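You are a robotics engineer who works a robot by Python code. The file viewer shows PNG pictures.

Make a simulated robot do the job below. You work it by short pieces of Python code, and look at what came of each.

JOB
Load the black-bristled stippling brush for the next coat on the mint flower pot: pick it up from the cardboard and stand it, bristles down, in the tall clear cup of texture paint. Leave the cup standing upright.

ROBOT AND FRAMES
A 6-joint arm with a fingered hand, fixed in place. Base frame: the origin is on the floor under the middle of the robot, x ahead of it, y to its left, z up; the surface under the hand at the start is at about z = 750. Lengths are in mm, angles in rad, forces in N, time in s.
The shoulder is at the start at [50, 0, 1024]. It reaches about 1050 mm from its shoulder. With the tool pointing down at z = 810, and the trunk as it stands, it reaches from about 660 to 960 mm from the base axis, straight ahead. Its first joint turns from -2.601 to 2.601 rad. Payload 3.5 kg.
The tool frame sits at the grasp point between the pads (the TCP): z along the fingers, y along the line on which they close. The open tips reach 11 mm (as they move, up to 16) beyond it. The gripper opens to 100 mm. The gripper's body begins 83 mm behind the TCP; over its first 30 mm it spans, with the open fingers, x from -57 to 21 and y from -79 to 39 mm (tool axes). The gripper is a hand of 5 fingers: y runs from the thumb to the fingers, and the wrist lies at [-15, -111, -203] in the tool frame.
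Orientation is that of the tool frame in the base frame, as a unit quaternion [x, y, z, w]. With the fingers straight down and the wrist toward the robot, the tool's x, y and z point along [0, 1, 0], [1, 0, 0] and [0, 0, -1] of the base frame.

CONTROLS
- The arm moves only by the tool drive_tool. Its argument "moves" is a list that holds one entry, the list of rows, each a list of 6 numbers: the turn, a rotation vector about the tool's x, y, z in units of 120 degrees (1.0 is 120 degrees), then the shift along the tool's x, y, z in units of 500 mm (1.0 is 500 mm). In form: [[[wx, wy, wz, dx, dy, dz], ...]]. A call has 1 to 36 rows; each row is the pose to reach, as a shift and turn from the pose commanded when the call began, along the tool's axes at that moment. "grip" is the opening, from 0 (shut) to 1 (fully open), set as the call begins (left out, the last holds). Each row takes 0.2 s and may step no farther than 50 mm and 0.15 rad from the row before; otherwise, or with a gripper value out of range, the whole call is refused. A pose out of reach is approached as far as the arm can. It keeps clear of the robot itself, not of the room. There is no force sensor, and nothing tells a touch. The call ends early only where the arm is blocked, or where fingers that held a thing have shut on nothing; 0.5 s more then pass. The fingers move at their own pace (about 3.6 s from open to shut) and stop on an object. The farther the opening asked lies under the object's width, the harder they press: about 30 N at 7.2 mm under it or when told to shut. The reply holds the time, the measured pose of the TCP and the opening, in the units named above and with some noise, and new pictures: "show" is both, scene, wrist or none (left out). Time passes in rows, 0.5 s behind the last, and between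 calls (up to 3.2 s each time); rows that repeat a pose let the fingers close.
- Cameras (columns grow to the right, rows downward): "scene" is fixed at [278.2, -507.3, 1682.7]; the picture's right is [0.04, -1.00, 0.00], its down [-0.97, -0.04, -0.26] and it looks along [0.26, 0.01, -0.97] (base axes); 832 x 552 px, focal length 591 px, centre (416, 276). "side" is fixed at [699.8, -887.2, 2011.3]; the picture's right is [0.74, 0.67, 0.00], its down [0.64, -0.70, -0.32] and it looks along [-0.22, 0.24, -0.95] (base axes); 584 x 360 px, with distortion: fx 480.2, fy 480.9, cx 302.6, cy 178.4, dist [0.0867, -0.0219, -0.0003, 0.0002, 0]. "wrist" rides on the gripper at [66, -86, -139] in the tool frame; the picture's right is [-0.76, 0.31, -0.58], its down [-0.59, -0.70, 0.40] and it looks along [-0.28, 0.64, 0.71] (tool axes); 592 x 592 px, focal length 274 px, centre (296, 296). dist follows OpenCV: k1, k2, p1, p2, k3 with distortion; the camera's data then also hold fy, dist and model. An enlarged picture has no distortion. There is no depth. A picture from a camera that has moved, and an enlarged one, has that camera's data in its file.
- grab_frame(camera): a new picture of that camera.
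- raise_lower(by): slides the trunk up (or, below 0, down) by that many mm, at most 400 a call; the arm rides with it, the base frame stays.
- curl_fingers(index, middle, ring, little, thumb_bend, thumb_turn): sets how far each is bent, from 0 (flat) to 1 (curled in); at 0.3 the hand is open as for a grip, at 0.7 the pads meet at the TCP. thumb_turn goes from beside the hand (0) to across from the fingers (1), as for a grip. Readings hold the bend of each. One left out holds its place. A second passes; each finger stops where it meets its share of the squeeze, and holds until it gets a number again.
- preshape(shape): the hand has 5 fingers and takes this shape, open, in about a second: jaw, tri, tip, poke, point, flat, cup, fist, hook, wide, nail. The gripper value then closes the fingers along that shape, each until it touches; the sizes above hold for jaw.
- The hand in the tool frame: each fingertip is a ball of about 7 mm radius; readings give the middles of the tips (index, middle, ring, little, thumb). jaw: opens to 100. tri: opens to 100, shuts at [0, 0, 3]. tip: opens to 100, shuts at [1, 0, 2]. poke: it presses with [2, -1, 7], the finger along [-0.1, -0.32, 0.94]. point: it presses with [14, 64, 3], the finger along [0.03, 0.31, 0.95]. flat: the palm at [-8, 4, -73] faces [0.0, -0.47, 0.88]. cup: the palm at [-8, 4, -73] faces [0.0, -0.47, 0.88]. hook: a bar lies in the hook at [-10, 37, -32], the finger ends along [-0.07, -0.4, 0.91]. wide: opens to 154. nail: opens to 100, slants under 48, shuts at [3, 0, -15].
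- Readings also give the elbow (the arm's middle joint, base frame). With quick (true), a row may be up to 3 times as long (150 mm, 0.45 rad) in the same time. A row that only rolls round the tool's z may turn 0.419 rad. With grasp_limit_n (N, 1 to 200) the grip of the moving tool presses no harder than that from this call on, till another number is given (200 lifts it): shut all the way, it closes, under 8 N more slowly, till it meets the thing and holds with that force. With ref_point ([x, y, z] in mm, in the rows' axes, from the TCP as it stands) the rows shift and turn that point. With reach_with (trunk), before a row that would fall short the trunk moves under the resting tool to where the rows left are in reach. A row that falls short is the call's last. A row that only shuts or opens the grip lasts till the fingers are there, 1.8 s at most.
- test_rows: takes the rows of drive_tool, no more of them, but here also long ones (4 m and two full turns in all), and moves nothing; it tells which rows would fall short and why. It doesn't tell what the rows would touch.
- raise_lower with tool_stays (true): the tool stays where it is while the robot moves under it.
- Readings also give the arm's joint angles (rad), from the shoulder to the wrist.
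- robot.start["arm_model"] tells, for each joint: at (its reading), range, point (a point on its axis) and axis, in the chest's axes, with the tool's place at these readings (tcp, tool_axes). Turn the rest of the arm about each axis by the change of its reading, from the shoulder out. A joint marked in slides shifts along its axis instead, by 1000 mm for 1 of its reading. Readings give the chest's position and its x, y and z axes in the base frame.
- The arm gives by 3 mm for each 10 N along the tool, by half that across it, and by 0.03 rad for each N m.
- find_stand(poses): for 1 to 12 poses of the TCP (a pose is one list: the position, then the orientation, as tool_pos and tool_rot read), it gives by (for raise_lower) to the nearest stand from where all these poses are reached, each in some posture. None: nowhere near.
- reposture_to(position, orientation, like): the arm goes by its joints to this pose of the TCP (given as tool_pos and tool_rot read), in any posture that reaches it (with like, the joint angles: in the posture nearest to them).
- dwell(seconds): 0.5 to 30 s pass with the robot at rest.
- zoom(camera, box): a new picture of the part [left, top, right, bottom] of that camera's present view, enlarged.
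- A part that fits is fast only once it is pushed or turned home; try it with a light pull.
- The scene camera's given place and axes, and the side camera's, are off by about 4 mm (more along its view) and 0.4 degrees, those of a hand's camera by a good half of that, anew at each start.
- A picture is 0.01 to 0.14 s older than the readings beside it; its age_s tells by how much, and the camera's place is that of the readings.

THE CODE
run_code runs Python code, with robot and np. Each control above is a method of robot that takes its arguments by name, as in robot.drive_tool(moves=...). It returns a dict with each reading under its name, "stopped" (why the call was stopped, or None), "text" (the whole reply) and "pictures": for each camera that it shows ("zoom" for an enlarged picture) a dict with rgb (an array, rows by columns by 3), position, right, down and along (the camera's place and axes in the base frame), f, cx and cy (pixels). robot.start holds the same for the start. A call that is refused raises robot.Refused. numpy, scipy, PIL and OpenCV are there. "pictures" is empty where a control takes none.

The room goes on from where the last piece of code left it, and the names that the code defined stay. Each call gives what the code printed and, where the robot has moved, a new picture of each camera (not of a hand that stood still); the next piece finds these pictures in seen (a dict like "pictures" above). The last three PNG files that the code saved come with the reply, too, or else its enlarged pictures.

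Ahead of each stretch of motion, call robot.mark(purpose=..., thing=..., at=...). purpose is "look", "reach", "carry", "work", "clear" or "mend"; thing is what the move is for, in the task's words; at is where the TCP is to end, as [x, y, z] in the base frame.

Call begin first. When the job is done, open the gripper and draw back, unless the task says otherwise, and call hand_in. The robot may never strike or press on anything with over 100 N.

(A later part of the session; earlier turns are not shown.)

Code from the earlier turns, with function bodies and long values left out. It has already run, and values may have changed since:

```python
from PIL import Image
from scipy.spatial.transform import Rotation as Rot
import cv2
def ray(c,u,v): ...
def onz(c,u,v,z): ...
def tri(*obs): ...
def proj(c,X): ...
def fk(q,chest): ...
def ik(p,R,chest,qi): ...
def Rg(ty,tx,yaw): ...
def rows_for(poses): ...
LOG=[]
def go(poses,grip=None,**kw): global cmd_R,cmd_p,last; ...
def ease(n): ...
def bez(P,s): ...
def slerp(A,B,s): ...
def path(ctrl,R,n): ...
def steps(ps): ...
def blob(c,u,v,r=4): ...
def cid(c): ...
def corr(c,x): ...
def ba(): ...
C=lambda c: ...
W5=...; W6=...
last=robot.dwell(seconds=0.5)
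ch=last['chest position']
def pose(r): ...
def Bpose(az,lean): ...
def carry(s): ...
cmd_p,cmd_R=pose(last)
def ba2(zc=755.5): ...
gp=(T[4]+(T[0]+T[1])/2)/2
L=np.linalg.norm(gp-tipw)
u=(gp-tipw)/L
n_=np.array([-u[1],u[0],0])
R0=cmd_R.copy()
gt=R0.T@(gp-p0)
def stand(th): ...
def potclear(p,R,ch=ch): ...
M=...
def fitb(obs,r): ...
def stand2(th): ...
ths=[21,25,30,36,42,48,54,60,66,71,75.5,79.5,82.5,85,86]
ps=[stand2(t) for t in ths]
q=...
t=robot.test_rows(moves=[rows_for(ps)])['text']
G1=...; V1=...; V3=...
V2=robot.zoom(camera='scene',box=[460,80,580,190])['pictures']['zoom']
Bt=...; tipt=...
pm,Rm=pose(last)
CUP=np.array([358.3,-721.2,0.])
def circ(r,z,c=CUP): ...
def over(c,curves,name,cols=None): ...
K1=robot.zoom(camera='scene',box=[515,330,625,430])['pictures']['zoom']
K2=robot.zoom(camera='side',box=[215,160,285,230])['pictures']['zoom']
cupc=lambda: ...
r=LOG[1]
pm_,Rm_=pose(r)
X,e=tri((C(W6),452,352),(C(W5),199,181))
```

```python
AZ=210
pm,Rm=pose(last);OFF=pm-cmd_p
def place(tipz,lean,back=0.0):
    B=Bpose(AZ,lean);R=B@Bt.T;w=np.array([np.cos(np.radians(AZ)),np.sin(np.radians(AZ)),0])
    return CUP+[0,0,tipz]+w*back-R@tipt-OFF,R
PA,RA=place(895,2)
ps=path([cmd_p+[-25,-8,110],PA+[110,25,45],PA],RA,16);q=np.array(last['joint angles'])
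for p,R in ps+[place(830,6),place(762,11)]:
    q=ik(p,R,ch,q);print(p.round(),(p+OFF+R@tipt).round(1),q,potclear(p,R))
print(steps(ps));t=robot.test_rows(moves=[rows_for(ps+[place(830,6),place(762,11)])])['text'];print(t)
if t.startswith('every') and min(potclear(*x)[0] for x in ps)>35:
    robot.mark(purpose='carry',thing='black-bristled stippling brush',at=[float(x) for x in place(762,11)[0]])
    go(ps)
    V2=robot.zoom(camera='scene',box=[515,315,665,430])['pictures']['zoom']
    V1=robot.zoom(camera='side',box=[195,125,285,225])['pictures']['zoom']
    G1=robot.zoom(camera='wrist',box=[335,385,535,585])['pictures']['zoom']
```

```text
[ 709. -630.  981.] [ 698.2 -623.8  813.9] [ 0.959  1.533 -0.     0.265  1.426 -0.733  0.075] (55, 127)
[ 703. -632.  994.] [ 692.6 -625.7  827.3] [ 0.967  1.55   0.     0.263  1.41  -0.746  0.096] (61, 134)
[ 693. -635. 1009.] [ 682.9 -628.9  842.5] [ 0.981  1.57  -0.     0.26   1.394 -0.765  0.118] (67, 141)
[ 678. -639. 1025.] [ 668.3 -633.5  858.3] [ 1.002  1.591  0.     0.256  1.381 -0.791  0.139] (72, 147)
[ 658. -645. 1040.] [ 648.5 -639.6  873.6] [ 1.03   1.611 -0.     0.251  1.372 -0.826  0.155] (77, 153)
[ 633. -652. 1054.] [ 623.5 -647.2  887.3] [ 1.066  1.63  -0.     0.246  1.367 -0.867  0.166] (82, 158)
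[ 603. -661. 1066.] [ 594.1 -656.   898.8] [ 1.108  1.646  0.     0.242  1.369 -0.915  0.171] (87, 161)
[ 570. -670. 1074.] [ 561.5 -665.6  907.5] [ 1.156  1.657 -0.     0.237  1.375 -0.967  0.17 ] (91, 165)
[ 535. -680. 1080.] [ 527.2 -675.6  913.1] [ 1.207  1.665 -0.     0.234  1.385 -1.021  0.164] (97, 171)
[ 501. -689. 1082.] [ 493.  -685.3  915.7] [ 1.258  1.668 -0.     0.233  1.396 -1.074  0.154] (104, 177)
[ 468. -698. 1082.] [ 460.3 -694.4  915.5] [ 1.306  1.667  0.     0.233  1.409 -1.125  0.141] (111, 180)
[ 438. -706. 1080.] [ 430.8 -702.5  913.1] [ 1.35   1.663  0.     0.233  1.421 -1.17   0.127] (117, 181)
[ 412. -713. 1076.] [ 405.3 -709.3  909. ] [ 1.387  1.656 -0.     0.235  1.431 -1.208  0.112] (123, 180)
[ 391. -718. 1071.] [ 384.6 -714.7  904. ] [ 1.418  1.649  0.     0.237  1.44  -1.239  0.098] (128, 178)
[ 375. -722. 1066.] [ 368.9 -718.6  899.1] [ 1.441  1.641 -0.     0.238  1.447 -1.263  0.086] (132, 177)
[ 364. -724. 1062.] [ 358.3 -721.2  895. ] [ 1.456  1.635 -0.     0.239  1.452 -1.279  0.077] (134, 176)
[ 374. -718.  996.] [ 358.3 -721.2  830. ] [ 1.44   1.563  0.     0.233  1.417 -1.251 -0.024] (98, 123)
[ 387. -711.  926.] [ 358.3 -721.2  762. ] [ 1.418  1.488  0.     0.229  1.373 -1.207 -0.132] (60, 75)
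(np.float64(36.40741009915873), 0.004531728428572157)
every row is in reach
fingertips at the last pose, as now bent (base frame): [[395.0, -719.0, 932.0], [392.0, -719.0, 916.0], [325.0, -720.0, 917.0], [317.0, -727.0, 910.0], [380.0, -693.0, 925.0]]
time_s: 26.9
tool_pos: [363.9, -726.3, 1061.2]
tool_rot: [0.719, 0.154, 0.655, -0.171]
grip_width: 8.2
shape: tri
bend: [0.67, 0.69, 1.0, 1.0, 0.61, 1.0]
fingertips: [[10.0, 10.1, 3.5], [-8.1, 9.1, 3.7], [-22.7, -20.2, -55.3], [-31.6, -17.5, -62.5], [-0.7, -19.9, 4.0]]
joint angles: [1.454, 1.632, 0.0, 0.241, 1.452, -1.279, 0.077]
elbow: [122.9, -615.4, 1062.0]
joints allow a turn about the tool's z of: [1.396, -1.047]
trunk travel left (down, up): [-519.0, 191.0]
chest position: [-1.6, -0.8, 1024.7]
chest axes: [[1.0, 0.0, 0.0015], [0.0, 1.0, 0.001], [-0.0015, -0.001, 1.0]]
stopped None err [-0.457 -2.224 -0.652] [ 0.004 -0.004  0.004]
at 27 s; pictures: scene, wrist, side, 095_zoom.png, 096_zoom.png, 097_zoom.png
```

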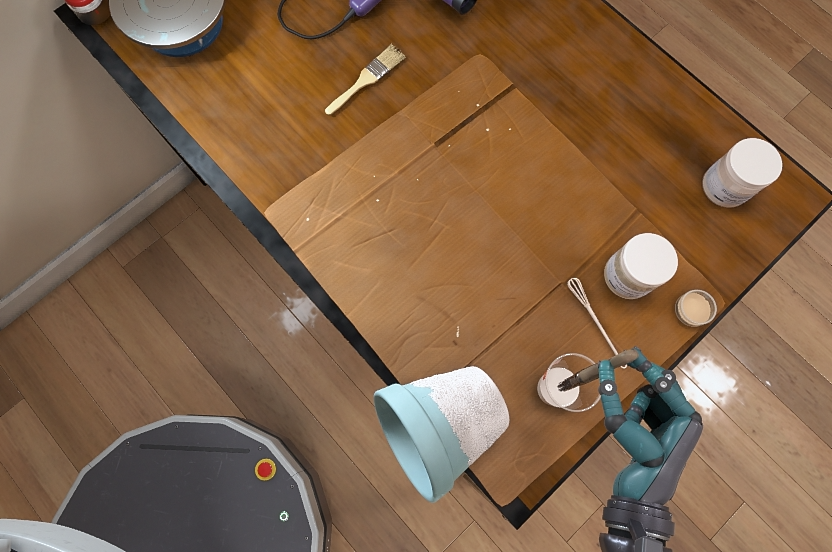

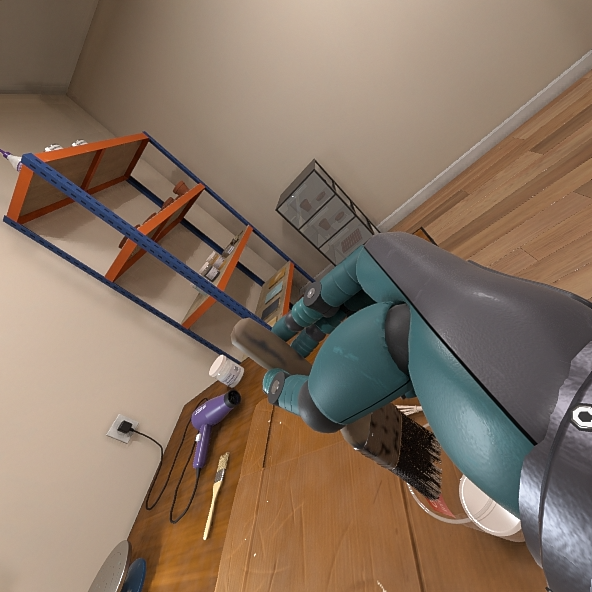

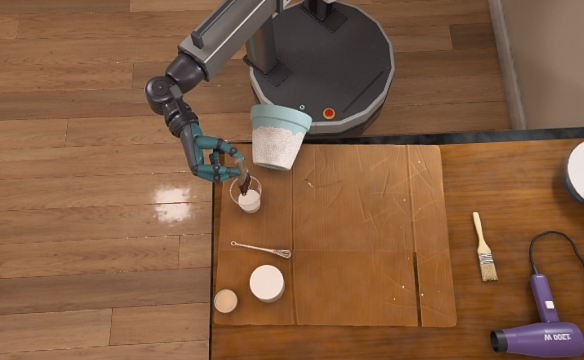

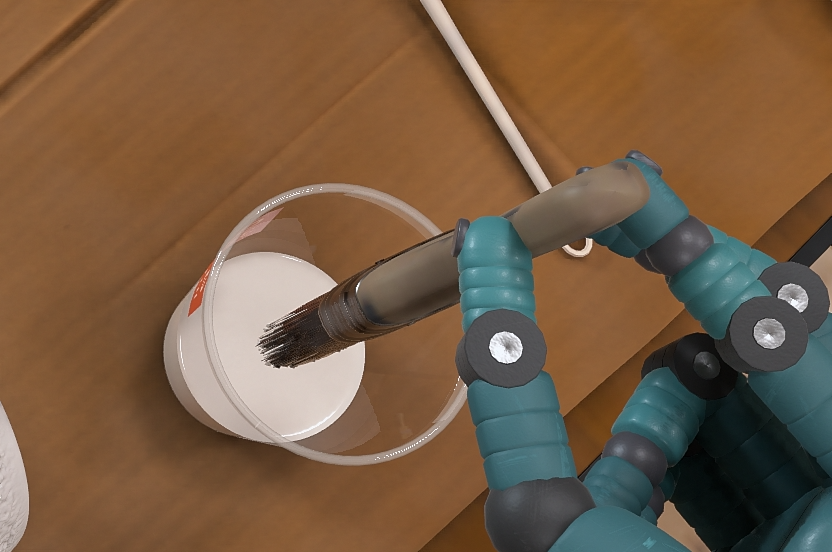

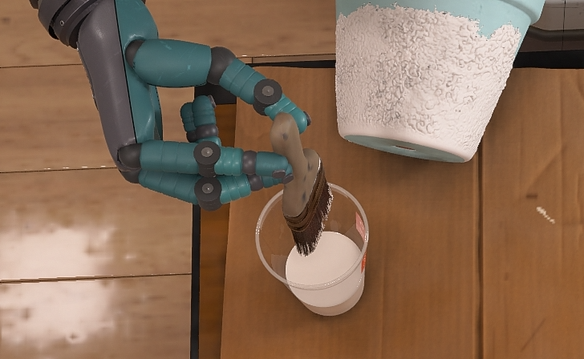

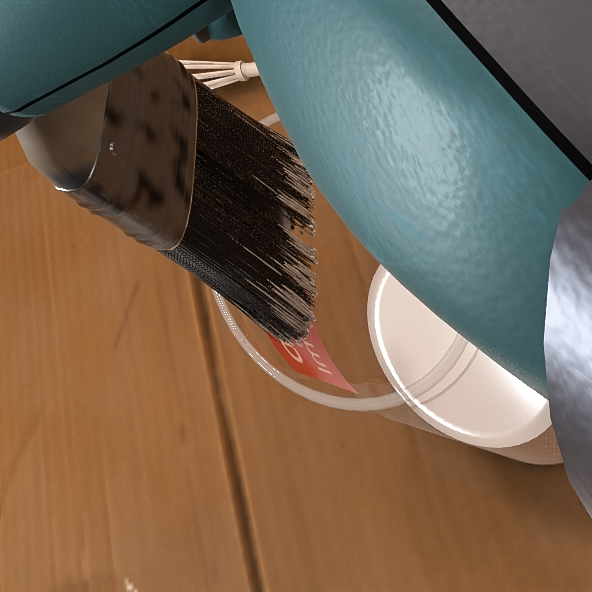

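```python
V3=robot.zoom(camera='wrist',box=[200,260,380,440])['pictures']['zoom']
M['brLc']=(0,24.7,0);M['brRc']=(0,-24.7,0)
obs=[(G1,'rivL',113,148),(G1,'brLc',296,341),(V2,'brLc',264,351),(V2,'end',634,187),(V1,'brRc',306,253),(V1,'end',284,123),(seen['wrist'],'end',238,331)]
tipt,Bt=fitb(obs,last)
def bcurves(r):
    pm,Rm=pose(r);a=np.linspace(0,2*np.pi,40);se=lambda x:np.sign(x)*np.abs(x)**0.55
    return [np.concatenate([pm+(tipt+np.c_[np.full(40,uu),hw*se(np.cos(a)),ht*se(np.sin(a))]@Bt.T)@Rm.T for uu,hw,ht in [(0,25,7),(58,22.7,8.3),(90,22.2,8.3),(128,8,6.5),(203,9,6)]])]
for c,nm in ((G1,'k1.png'),(V2,'k2.png')): over(c,cupc()+bcurves(last),nm)
Image.fromarray(V3['rgb']).save('k3.png')
```

```text
res [-0.1  0.  -0.5  0.7 -0.4  0.7 -1.5  0.3 -0.4  1.6 -1.1  1.2 -0.9 -1.1 -0.3  0.1]
tip in tool [-167.783   -3.964   13.671] rot deg [ 1.216  3.26  -0.551] tip base [ 358.604 -716.201  893.201]
tips in brush [[177.94  -15.662   0.362]
 [159.867 -14.481   1.169]
 [167.499  14.429  -0.174]]
axes base [[ 0.039 -0.02   0.999]
 [-0.465  0.884  0.036]
 [-0.884 -0.466  0.025]]
at 27 s; pictures: k1.png, k2.png, k3.png
```

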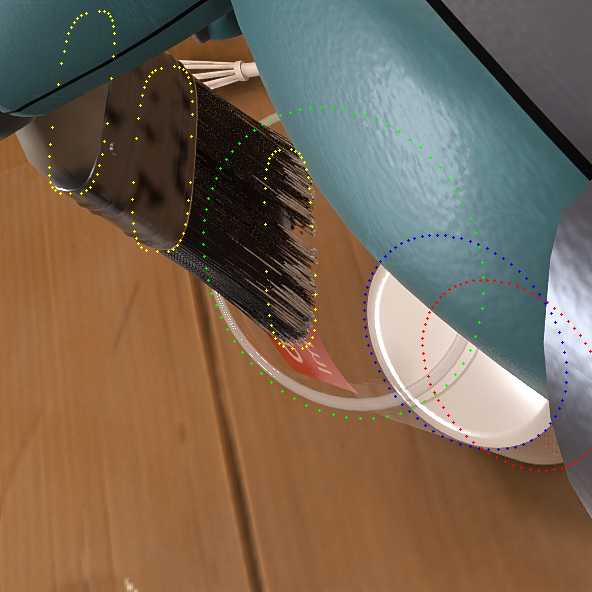

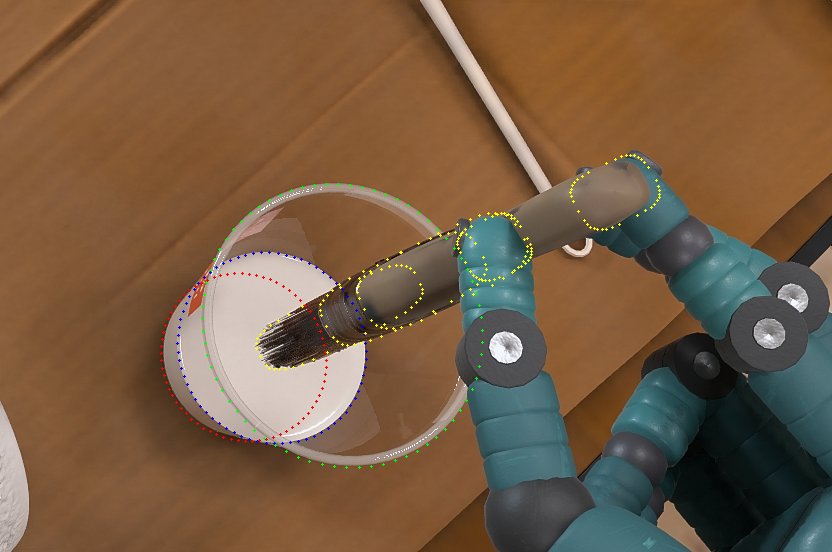

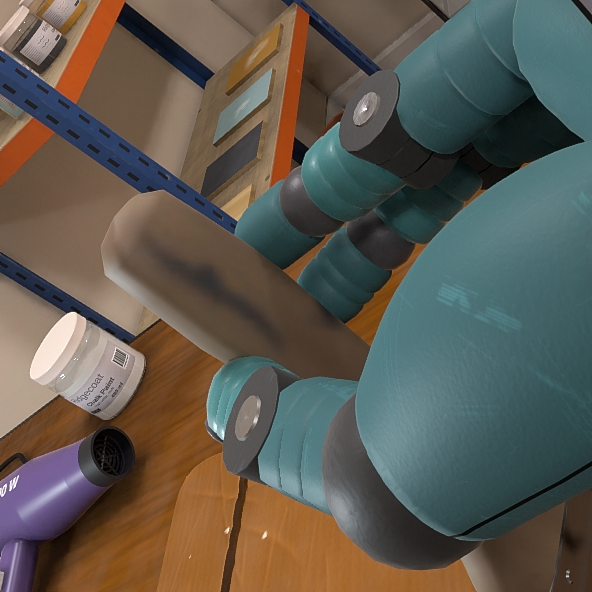

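```python
pm,Rm=pose(last);OFF=pm-cmd_p;ROFF=Rm@cmd_R.T
CUP=np.array([358.8,-721.4,0.])
def place(tipz,lean,back=0.0):
    B=Bpose(AZ,lean);R=B@Bt.T;w=np.array([np.cos(np.radians(AZ)),np.sin(np.radians(AZ)),0])
    return CUP+[0,0,tipz]+w*back-R@tipt-OFF,ROFF.T@R
AZ=208
pa,Ra=place(893,1.5);dp=cmd_p-pa;dR=Rot.from_matrix(cmd_R@Ra.T).as_rotvec()
ps=[]
for s in ease(10):
    p,R=place(893-95*s,1.5+7*s);k=max(0,1-s/0.3)**2
    ps.append((p+dp*k,Rot.from_rotvec(dR*k).as_matrix()@R))
for p,R in ps:print(p.round(1),(p+OFF+ROFF@R@tipt).round(1),potclear(p,R))
go(ps)
V2=robot.zoom(camera='scene',box=[515,315,665,430])['pictures']['zoom']
V1=robot.zoom(camera='side',box=[200,140,285,220])['pictures']['zoom']
G1=robot.zoom(camera='wrist',box=[300,360,500,560])['pictures']['zoom']
for c,nm in ((G1,'k1.png'),(V2,'k2.png'),(V1,'k3.png')): over(c,cupc()[:2]+bcurves(last),nm)
```

```text
[ 364.6 -723.4 1056.5] [ 358.7 -718.   887.7] (131, 172)
[ 365.2 -722.5 1048.4] [ 358.7 -720.   879.5] (126, 165)
[ 366.6 -721.4 1038.2] [ 358.8 -721.3  869.3] (121, 157)
[ 368.7 -720.3 1026.5] [ 358.8 -721.4  857.7] (114, 148)
[ 371.  -719.  1014.1] [ 358.8 -721.4  845.5] (108, 138)
[ 373.4 -717.8 1001.7] [ 358.8 -721.4  833.3] (101, 128)
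[ 375.6 -716.6  989.9] [ 358.8 -721.4  821.7] (95, 119)
[ 377.5 -715.6  979.5] [ 358.8 -721.4  811.5] (89, 111)
[ 379.  -714.8  971.2] [ 358.8 -721.4  803.4] (84, 106)
[ 380.1 -714.2  965.7] [ 358.8 -721.4  798. ] (81, 102)
time_s: 29.3
tool_pos: [379.2, -717.1, 964.3]
tool_rot: [0.756, 0.177, 0.613, -0.146]
grip_width: 12.4
shape: tri
bend: [0.68, 0.68, 1.0, 1.0, 0.61, 1.0]
fingertips: [[9.4, 11.9, 3.1], [-8.1, 9.1, 3.7], [-22.7, -20.2, -55.3], [-31.6, -17.5, -62.5], [1.6, -19.3, 3.2]]
joint angles: [1.429, 1.527, 0.0, 0.234, 1.407, -1.232, -0.11]
elbow: [137.3, -605.2, 996.9]
joints allow a turn about the tool's z of: [1.571, -0.873]
trunk travel left (down, up): [-519.0, 191.0]
chest position: [-1.5, -0.8, 1024.7]
chest axes: [[1.0, 0.0, 0.0015], [0.0, 1.0, 0.001], [-0.0015, -0.001, 1.0]]
stopped None err [-0.872 -2.888 -1.373] [ 0.002 -0.003  0.001]
at 29 s; pictures: scene, wrist, side, k1.png, k2.png, k3.png
```

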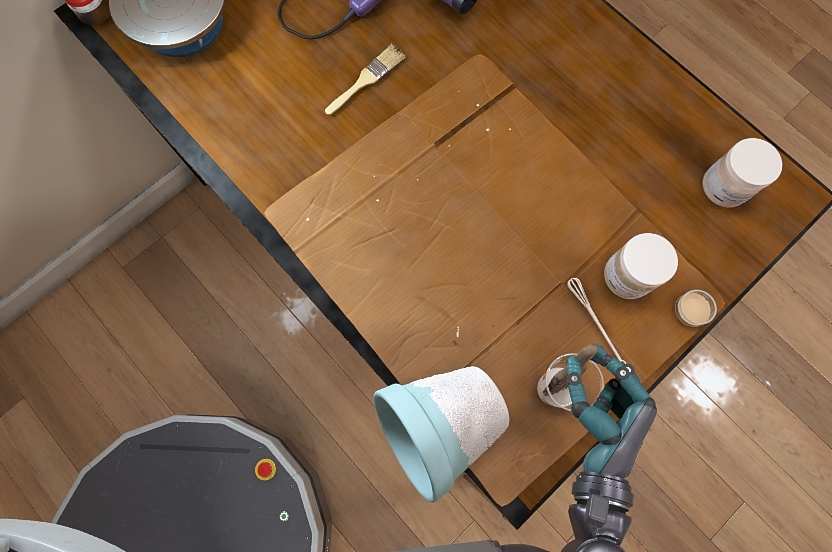

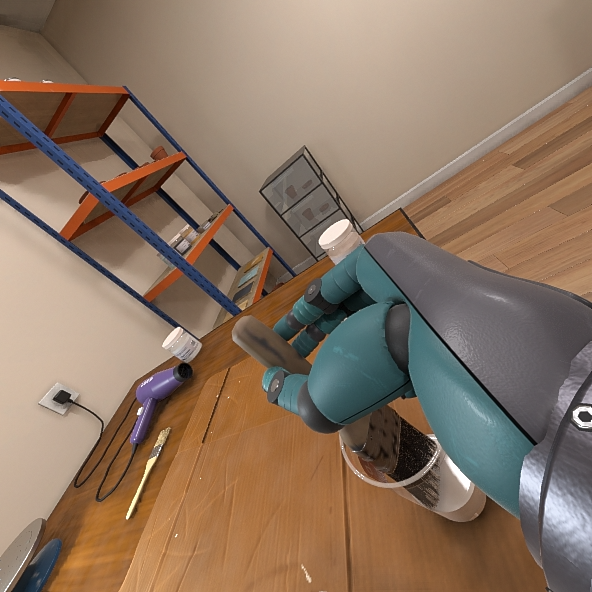

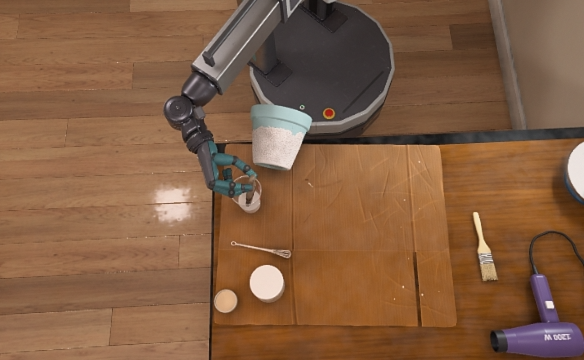

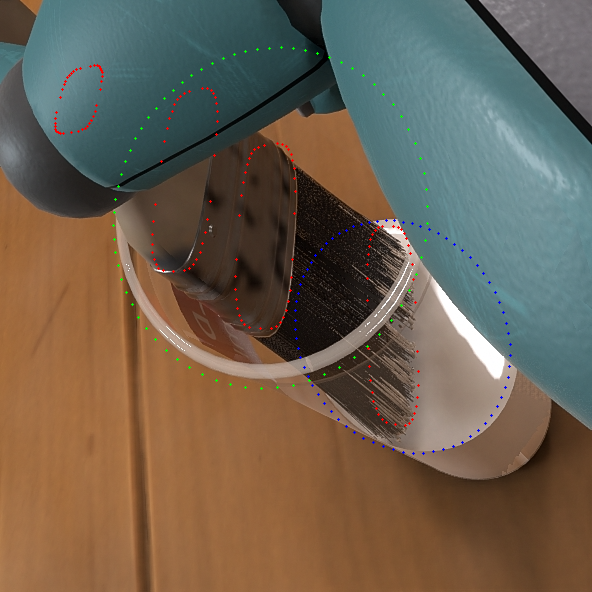

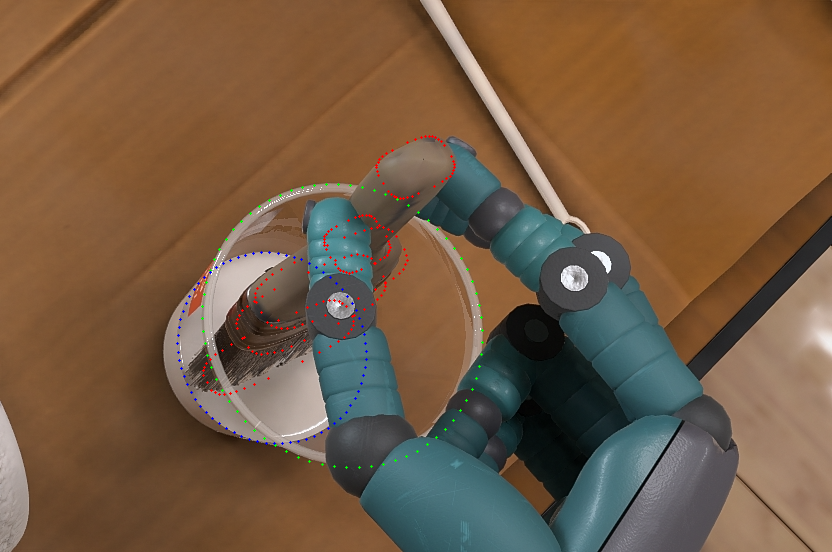

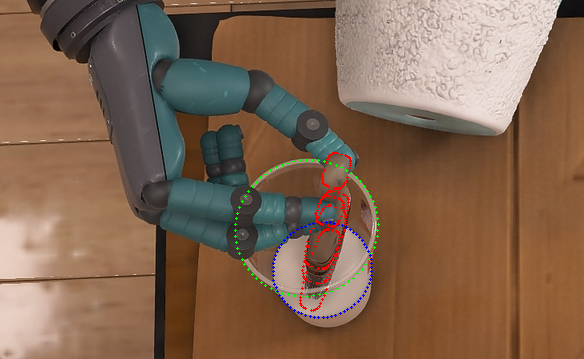

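```python
obs=[(G1,'rivL',211,229),(G1,'brLc',392,437),(V2,'brLc',191,383),(V2,'end',413,164),(V1,'brRc',313,298),(V1,'end',337,172),(seen['wrist'],'end',238.5,329)]
tipt,Bt=fitb(obs,last)
pm,Rm=pose(last);OFF=pm-cmd_p;ROFF=Rm@cmd_R.T
pf,Rf=place(761.5,11,0.5)
pa,Ra=place(796,8.5);dp=cmd_p-pa;dR=Rot.from_matrix(cmd_R@Ra.T).as_rotvec();print(dp,dR)
ps=[]
for s in ease(8):
    p,R=place(796-34.5*s,8.5+2.5*s,0.5*s);k=max(0,1-s/0.5)**2
    ps.append((p+dp*k,Rot.from_rotvec(dR*k).as_matrix()@R))
for p,R in ps:print(p.round(1),(p+OFF+ROFF@R@tipt).round(1),potclear(p,R),(p+OFF+R@[-55,20,-55]).round())
if np.linalg.norm(dp)<8 and np.linalg.norm(dR)<0.07:
    go(ps)
    V2=robot.zoom(camera='scene',box=[515,315,665,430])['pictures']['zoom']
    V1=robot.zoom(camera='side',box=[200,140,285,220])['pictures']['zoom']
    G1=robot.zoom(camera='wrist',box=[220,290,480,550])['pictures']['zoom']
    for c,nm in ((G1,'k1.png'),(V2,'k2.png'),(V1,'k3.png')): over(c,cupc()[:2]+bcurves(last),nm)
```

```text
res [ 0.1  0.8 -0.2  0.5  0.4  0.2  1.1 -0.5 -0.1  1.4 -0.2  0.1 -0.7 -0.5 -0.4  0.4]
tip in tool [-167.837   -8.211   14.993] rot deg [1.944 3.534 1.082] tip base [ 357.476 -718.066  797.002]
tips in brush [[177.998 -16.527   1.553]
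 [160.442 -14.061   1.945]
 [169.587  14.507   0.897]]
axes base [[ 0.141  0.044  0.989]
 [-0.473  0.881  0.028]
 [-0.87  -0.472  0.145]]
[ 0.414 -1.008  0.867] [0.027 0.01  0.004]
[ 380.4 -713.7  962.7] [ 357.8 -719.   794.1] (79, 99) [ 330. -764.  919.]
[ 381.  -713.   958.3] [ 358.2 -720.2  789.7] (76, 96) [ 330. -763.  916.]
[ 381.7 -712.2  952.9] [ 358.5 -721.1  784.4] (73, 92) [ 331. -763.  911.]
[ 382.7 -711.6  947.1] [ 358.6 -721.5  778.7] (70, 88) [ 332. -763.  906.]
[ 383.6 -711.1  941.4] [ 358.5 -721.6  773.2] (67, 84) [ 332. -762.  900.]
[ 384.5 -710.6  936.2] [ 358.4 -721.6  768.2] (64, 81) [ 333. -762.  896.]
[ 385.2 -710.3  932. ] [ 358.4 -721.6  764.1] (62, 78) [ 334. -762.  892.]
[ 385.6 -710.   929.3] [ 358.4 -721.6  761.5] (60, 77) [ 334. -762.  889.]
time_s: 31.4
tool_pos: [385.5, -711.3, 927.2]
tool_rot: [0.769, 0.19, 0.597, -0.129]
grip_width: 12.4
shape: tri
bend: [0.68, 0.69, 1.0, 1.0, 0.62, 1.0]
fingertips: [[9.4, 11.9, 3.1], [-11.4, 9.2, 4.0], [-22.7, -20.2, -55.3], [-31.6, -17.5, -62.5], [0.1, -20.6, 3.5]]
joint angles: [1.419, 1.484, 0.0, 0.23, 1.403, -1.204, -0.201]
elbow: [141.3, -603.0, 971.3]
joints allow a turn about the tool's z of: [1.745, -0.873]
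trunk travel left (down, up): [-519.0, 191.0]
chest position: [-1.6, -0.8, 1024.6]
chest axes: [[1.0, 0.0, 0.0015], [0.0, 1.0, 0.001], [-0.0015, -0.001, 1.0]]
stopped None err [-0.148 -1.281 -2.068] [-0.002 -0.001  0.003]
at 32 s; pictures: scene, wrist, side, k1.png, k2.png, k3.png
```

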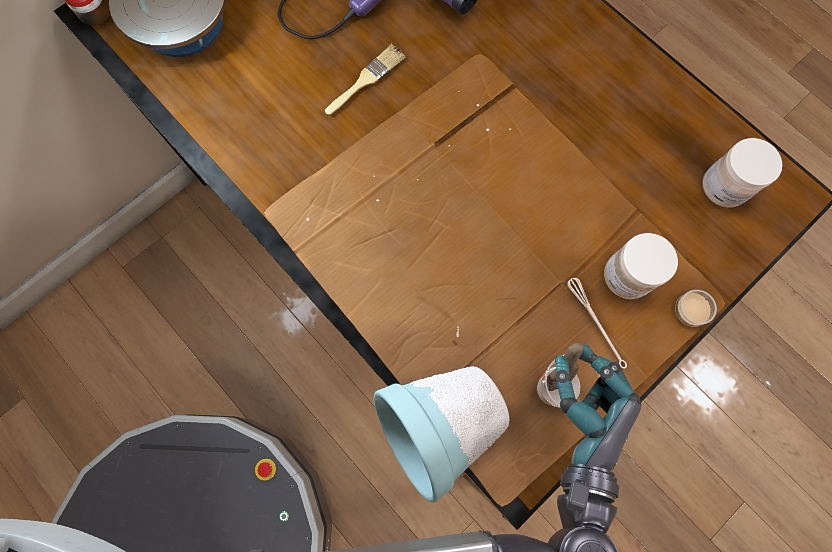

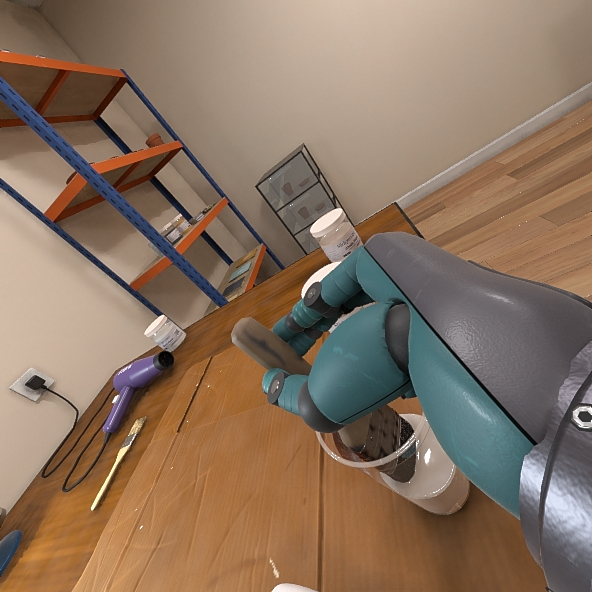

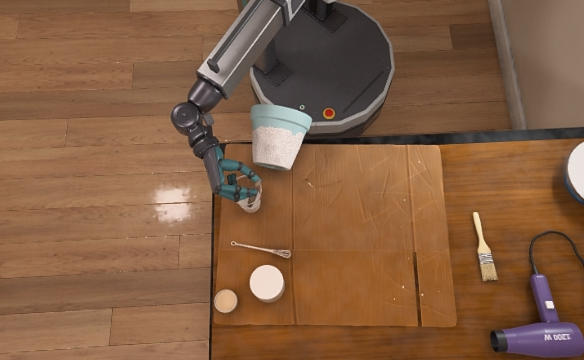

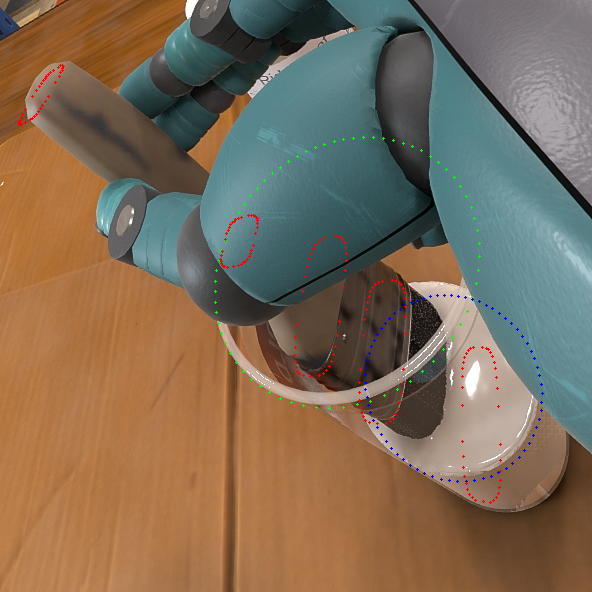

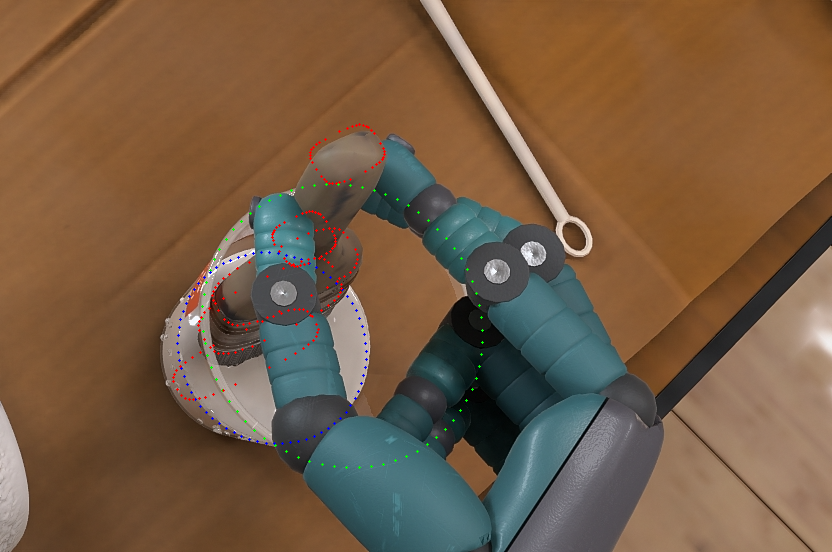

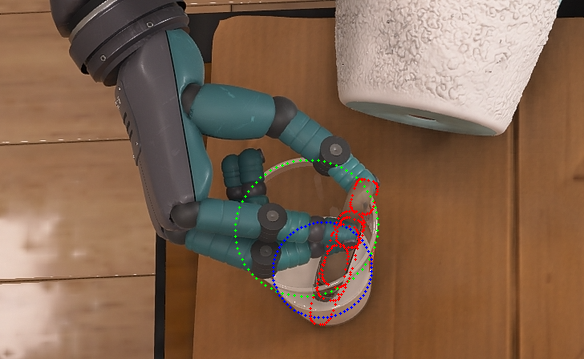

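```python
wv=np.array([np.cos(np.radians(AZ)),np.sin(np.radians(AZ)),0])
PE=cmd_p+wv*75+[0,0,125]
robot.mark(purpose='clear',thing='black-bristled stippling brush',at=[float(x) for x in PE])
pf=cmd_p-[0,0,1.0]
go([(pf,cmd_R)]*5,grip=0.55)
V2=robot.zoom(camera='scene',box=[515,315,665,430])['pictures']['zoom']
V1=robot.zoom(camera='side',box=[200,140,285,220])['pictures']['zoom']
G1=robot.zoom(camera='wrist',box=[220,290,480,550])['pictures']['zoom']
for c,nm in ((G1,'k1.png'),(V2,'k2.png'),(V1,'k3.png')): over(c,cupc()[:1],nm)
```

```text
time_s: 33.1
tool_pos: [385.3, -712.1, 926.7]
tool_rot: [0.769, 0.19, 0.597, -0.131]
grip_width: 53.7
shape: tri
bend: [0.5, 0.51, 0.96, 0.98, 0.49, 1.0]
fingertips: [[9.4, 30.7, 3.6], [-7.8, 30.5, 3.4], [-24.4, -16.8, -45.2], [-33.4, -16.4, -52.3], [-0.4, -34.6, 2.9]]
joint angles: [1.419, 1.482, 0.0, 0.23, 1.403, -1.204, -0.201]
elbow: [143.9, -601.0, 970.4]
joints allow a turn about the tool's z of: [1.745, -0.873]
trunk travel left (down, up): [-519.0, 191.0]
chest position: [-1.6, -0.7, 1024.7]
chest axes: [[1.0, 0.0, 0.0015], [0.0, 1.0, 0.0009], [-0.0015, -0.0009, 1.0]]
stopped None err [-0.348 -2.081 -1.568] [ 0.001 -0.     0.006]
at 34 s; pictures: scene, wrist, side, k1.png, k2.png, k3.png
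```

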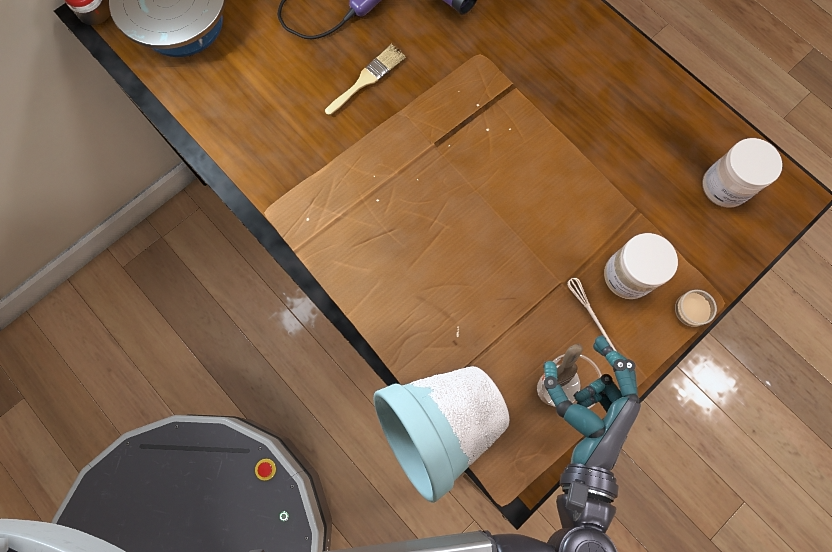

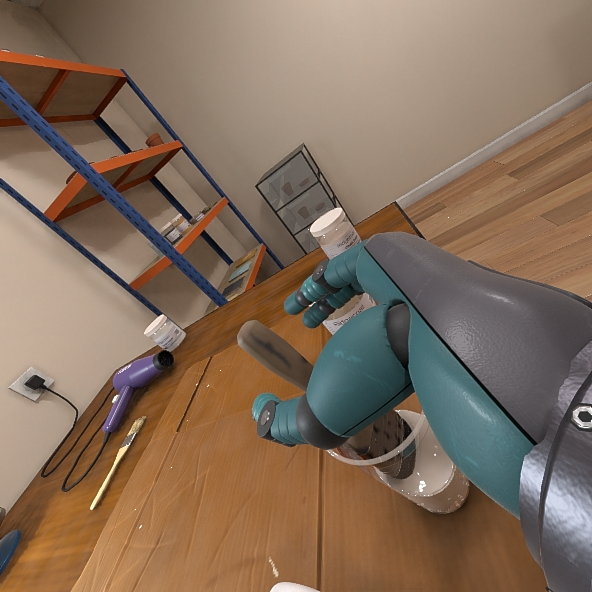

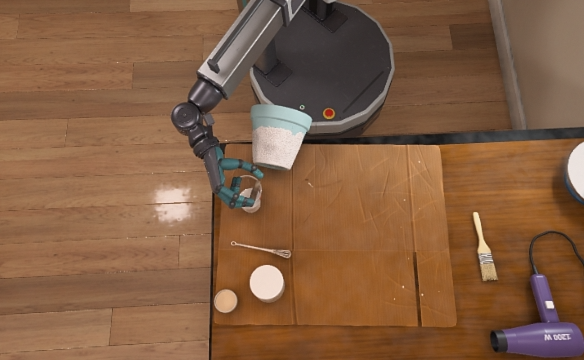

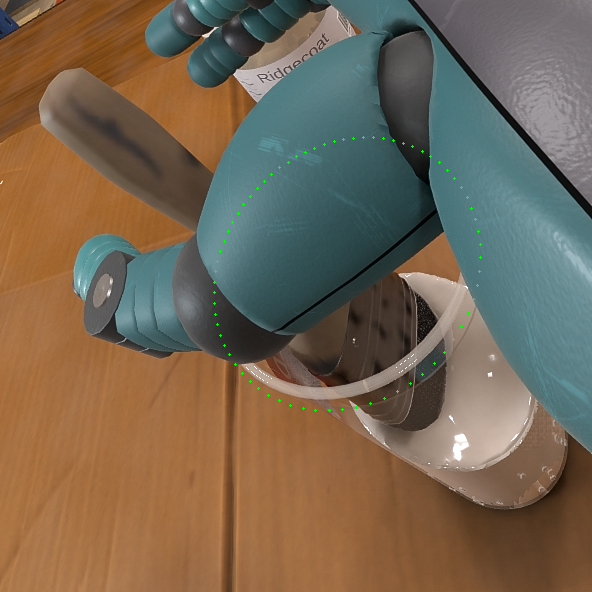

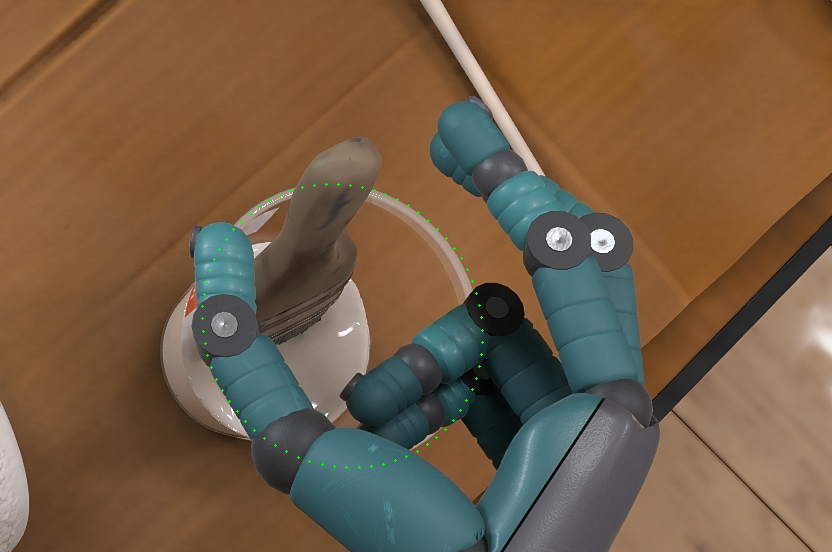

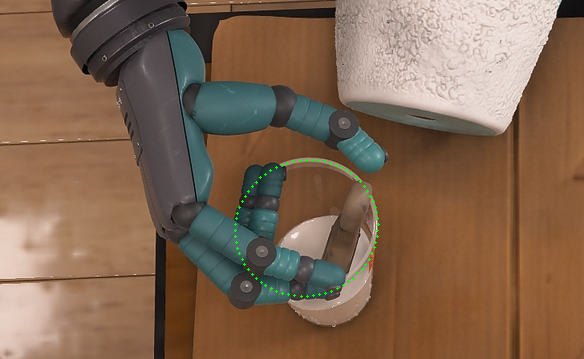

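```python
ps=path([cmd_p+wv*45+[0,0,45],PE],cmd_R,9)
print([potclear(*x) for x in ps]);t=robot.test_rows(moves=[rows_for(ps)])['text'];print(t)
if t.startswith('every'):
    go(ps,grip=1.0)
    V2=robot.zoom(camera='scene',box=[515,325,625,425])['pictures']['zoom']
    V1=robot.zoom(camera='side',box=[215,155,285,225])['pictures']['zoom']
    G1=robot.zoom(camera='wrist',box=[290,330,520,560])['pictures']['zoom']
```

```text
[(66, 82), (76, 92), (88, 105), (103, 121), (118, 139), (133, 158), (146, 175), (157, 190), (164, 200)]
every row is in reach
fingertips at the last pose, as now bent (base frame): [[340.0, -774.0, 1062.0], [337.0, -777.0, 1045.0], [271.0, -752.0, 1040.0], [262.0, -757.0, 1033.0], [306.0, -713.0, 1051.0]]
time_s: 36.7
tool_pos: [318.9, -742.9, 1054.2]
tool_rot: [0.769, 0.19, 0.597, -0.131]
grip_width: 99.6
shape: tri
bend: [0.3, 0.31, 0.94, 0.96, 0.27, 0.98]
fingertips: [[8.6, 54.7, 0.1], [-7.4, 56.3, 4.5], [-24.3, -15.7, -40.5], [-32.9, -15.7, -49.6], [-1.3, -58.4, 2.4]]
joint angles: [1.513, 1.658, 0.0, 0.255, 1.354, -1.332, -0.04]
elbow: [86.1, -632.1, 1078.8]
joints allow a turn about the tool's z of: [1.396, -0.873]
trunk travel left (down, up): [-519.0, 191.0]
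chest position: [-1.7, -0.8, 1024.7]
chest axes: [[1.0, 0.0, 0.0017], [0.0, 1.0, 0.001], [-0.0017, -0.001, 1.0]]
stopped None err [-0.527  2.33  -0.068] [ 0.001 -0.     0.006]
at 37 s; pictures: scene, wrist, side, 117_zoom.png, 118_zoom.png, 119_zoom.png
```

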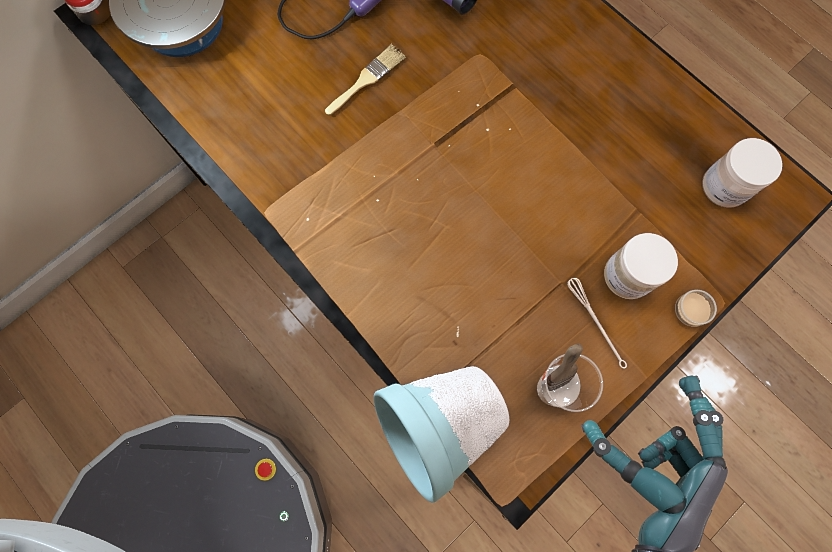

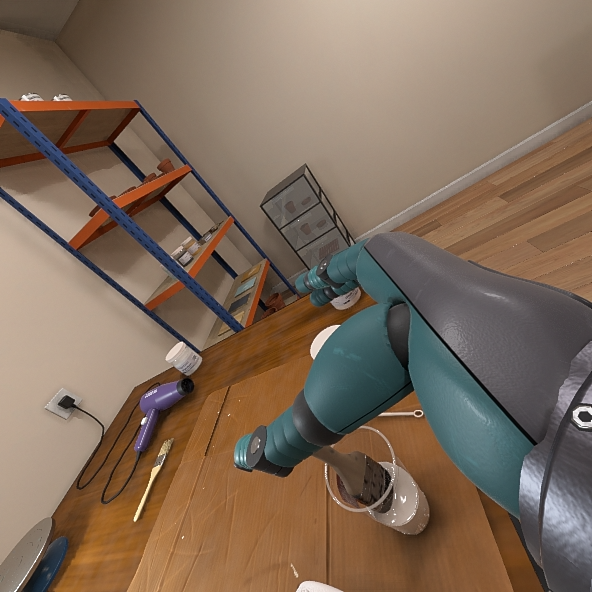

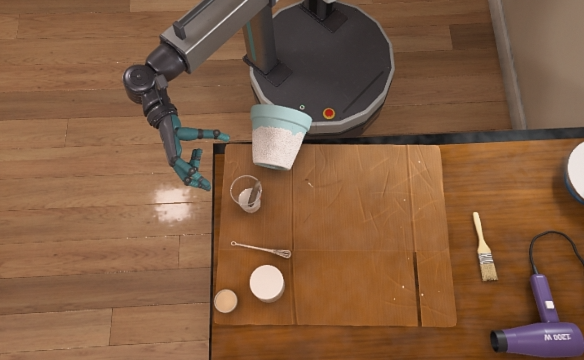

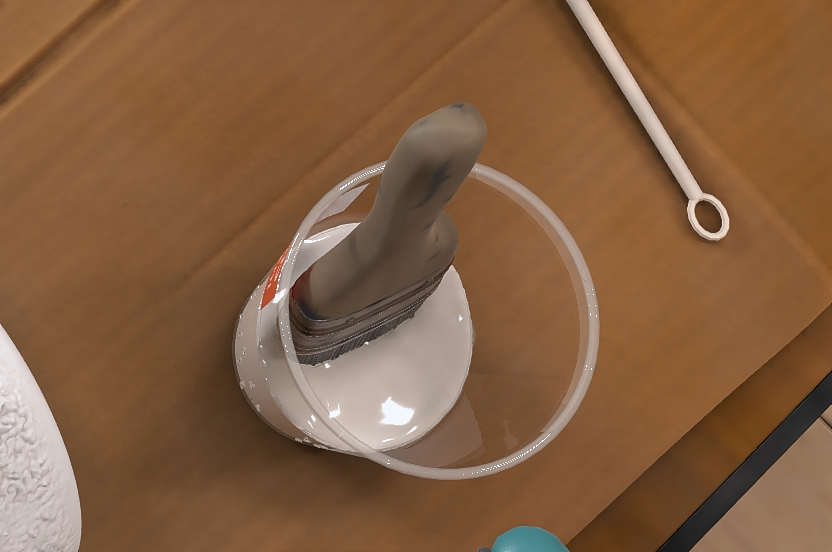

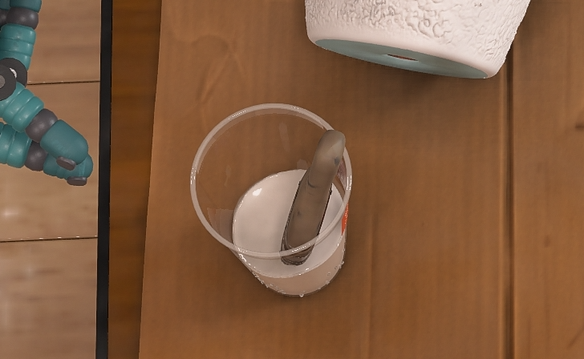

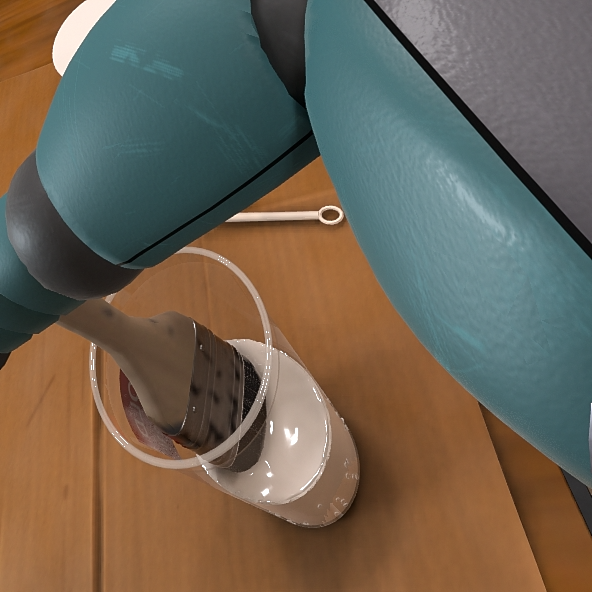

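Request:
hand_in()

```text
Handed in.
```

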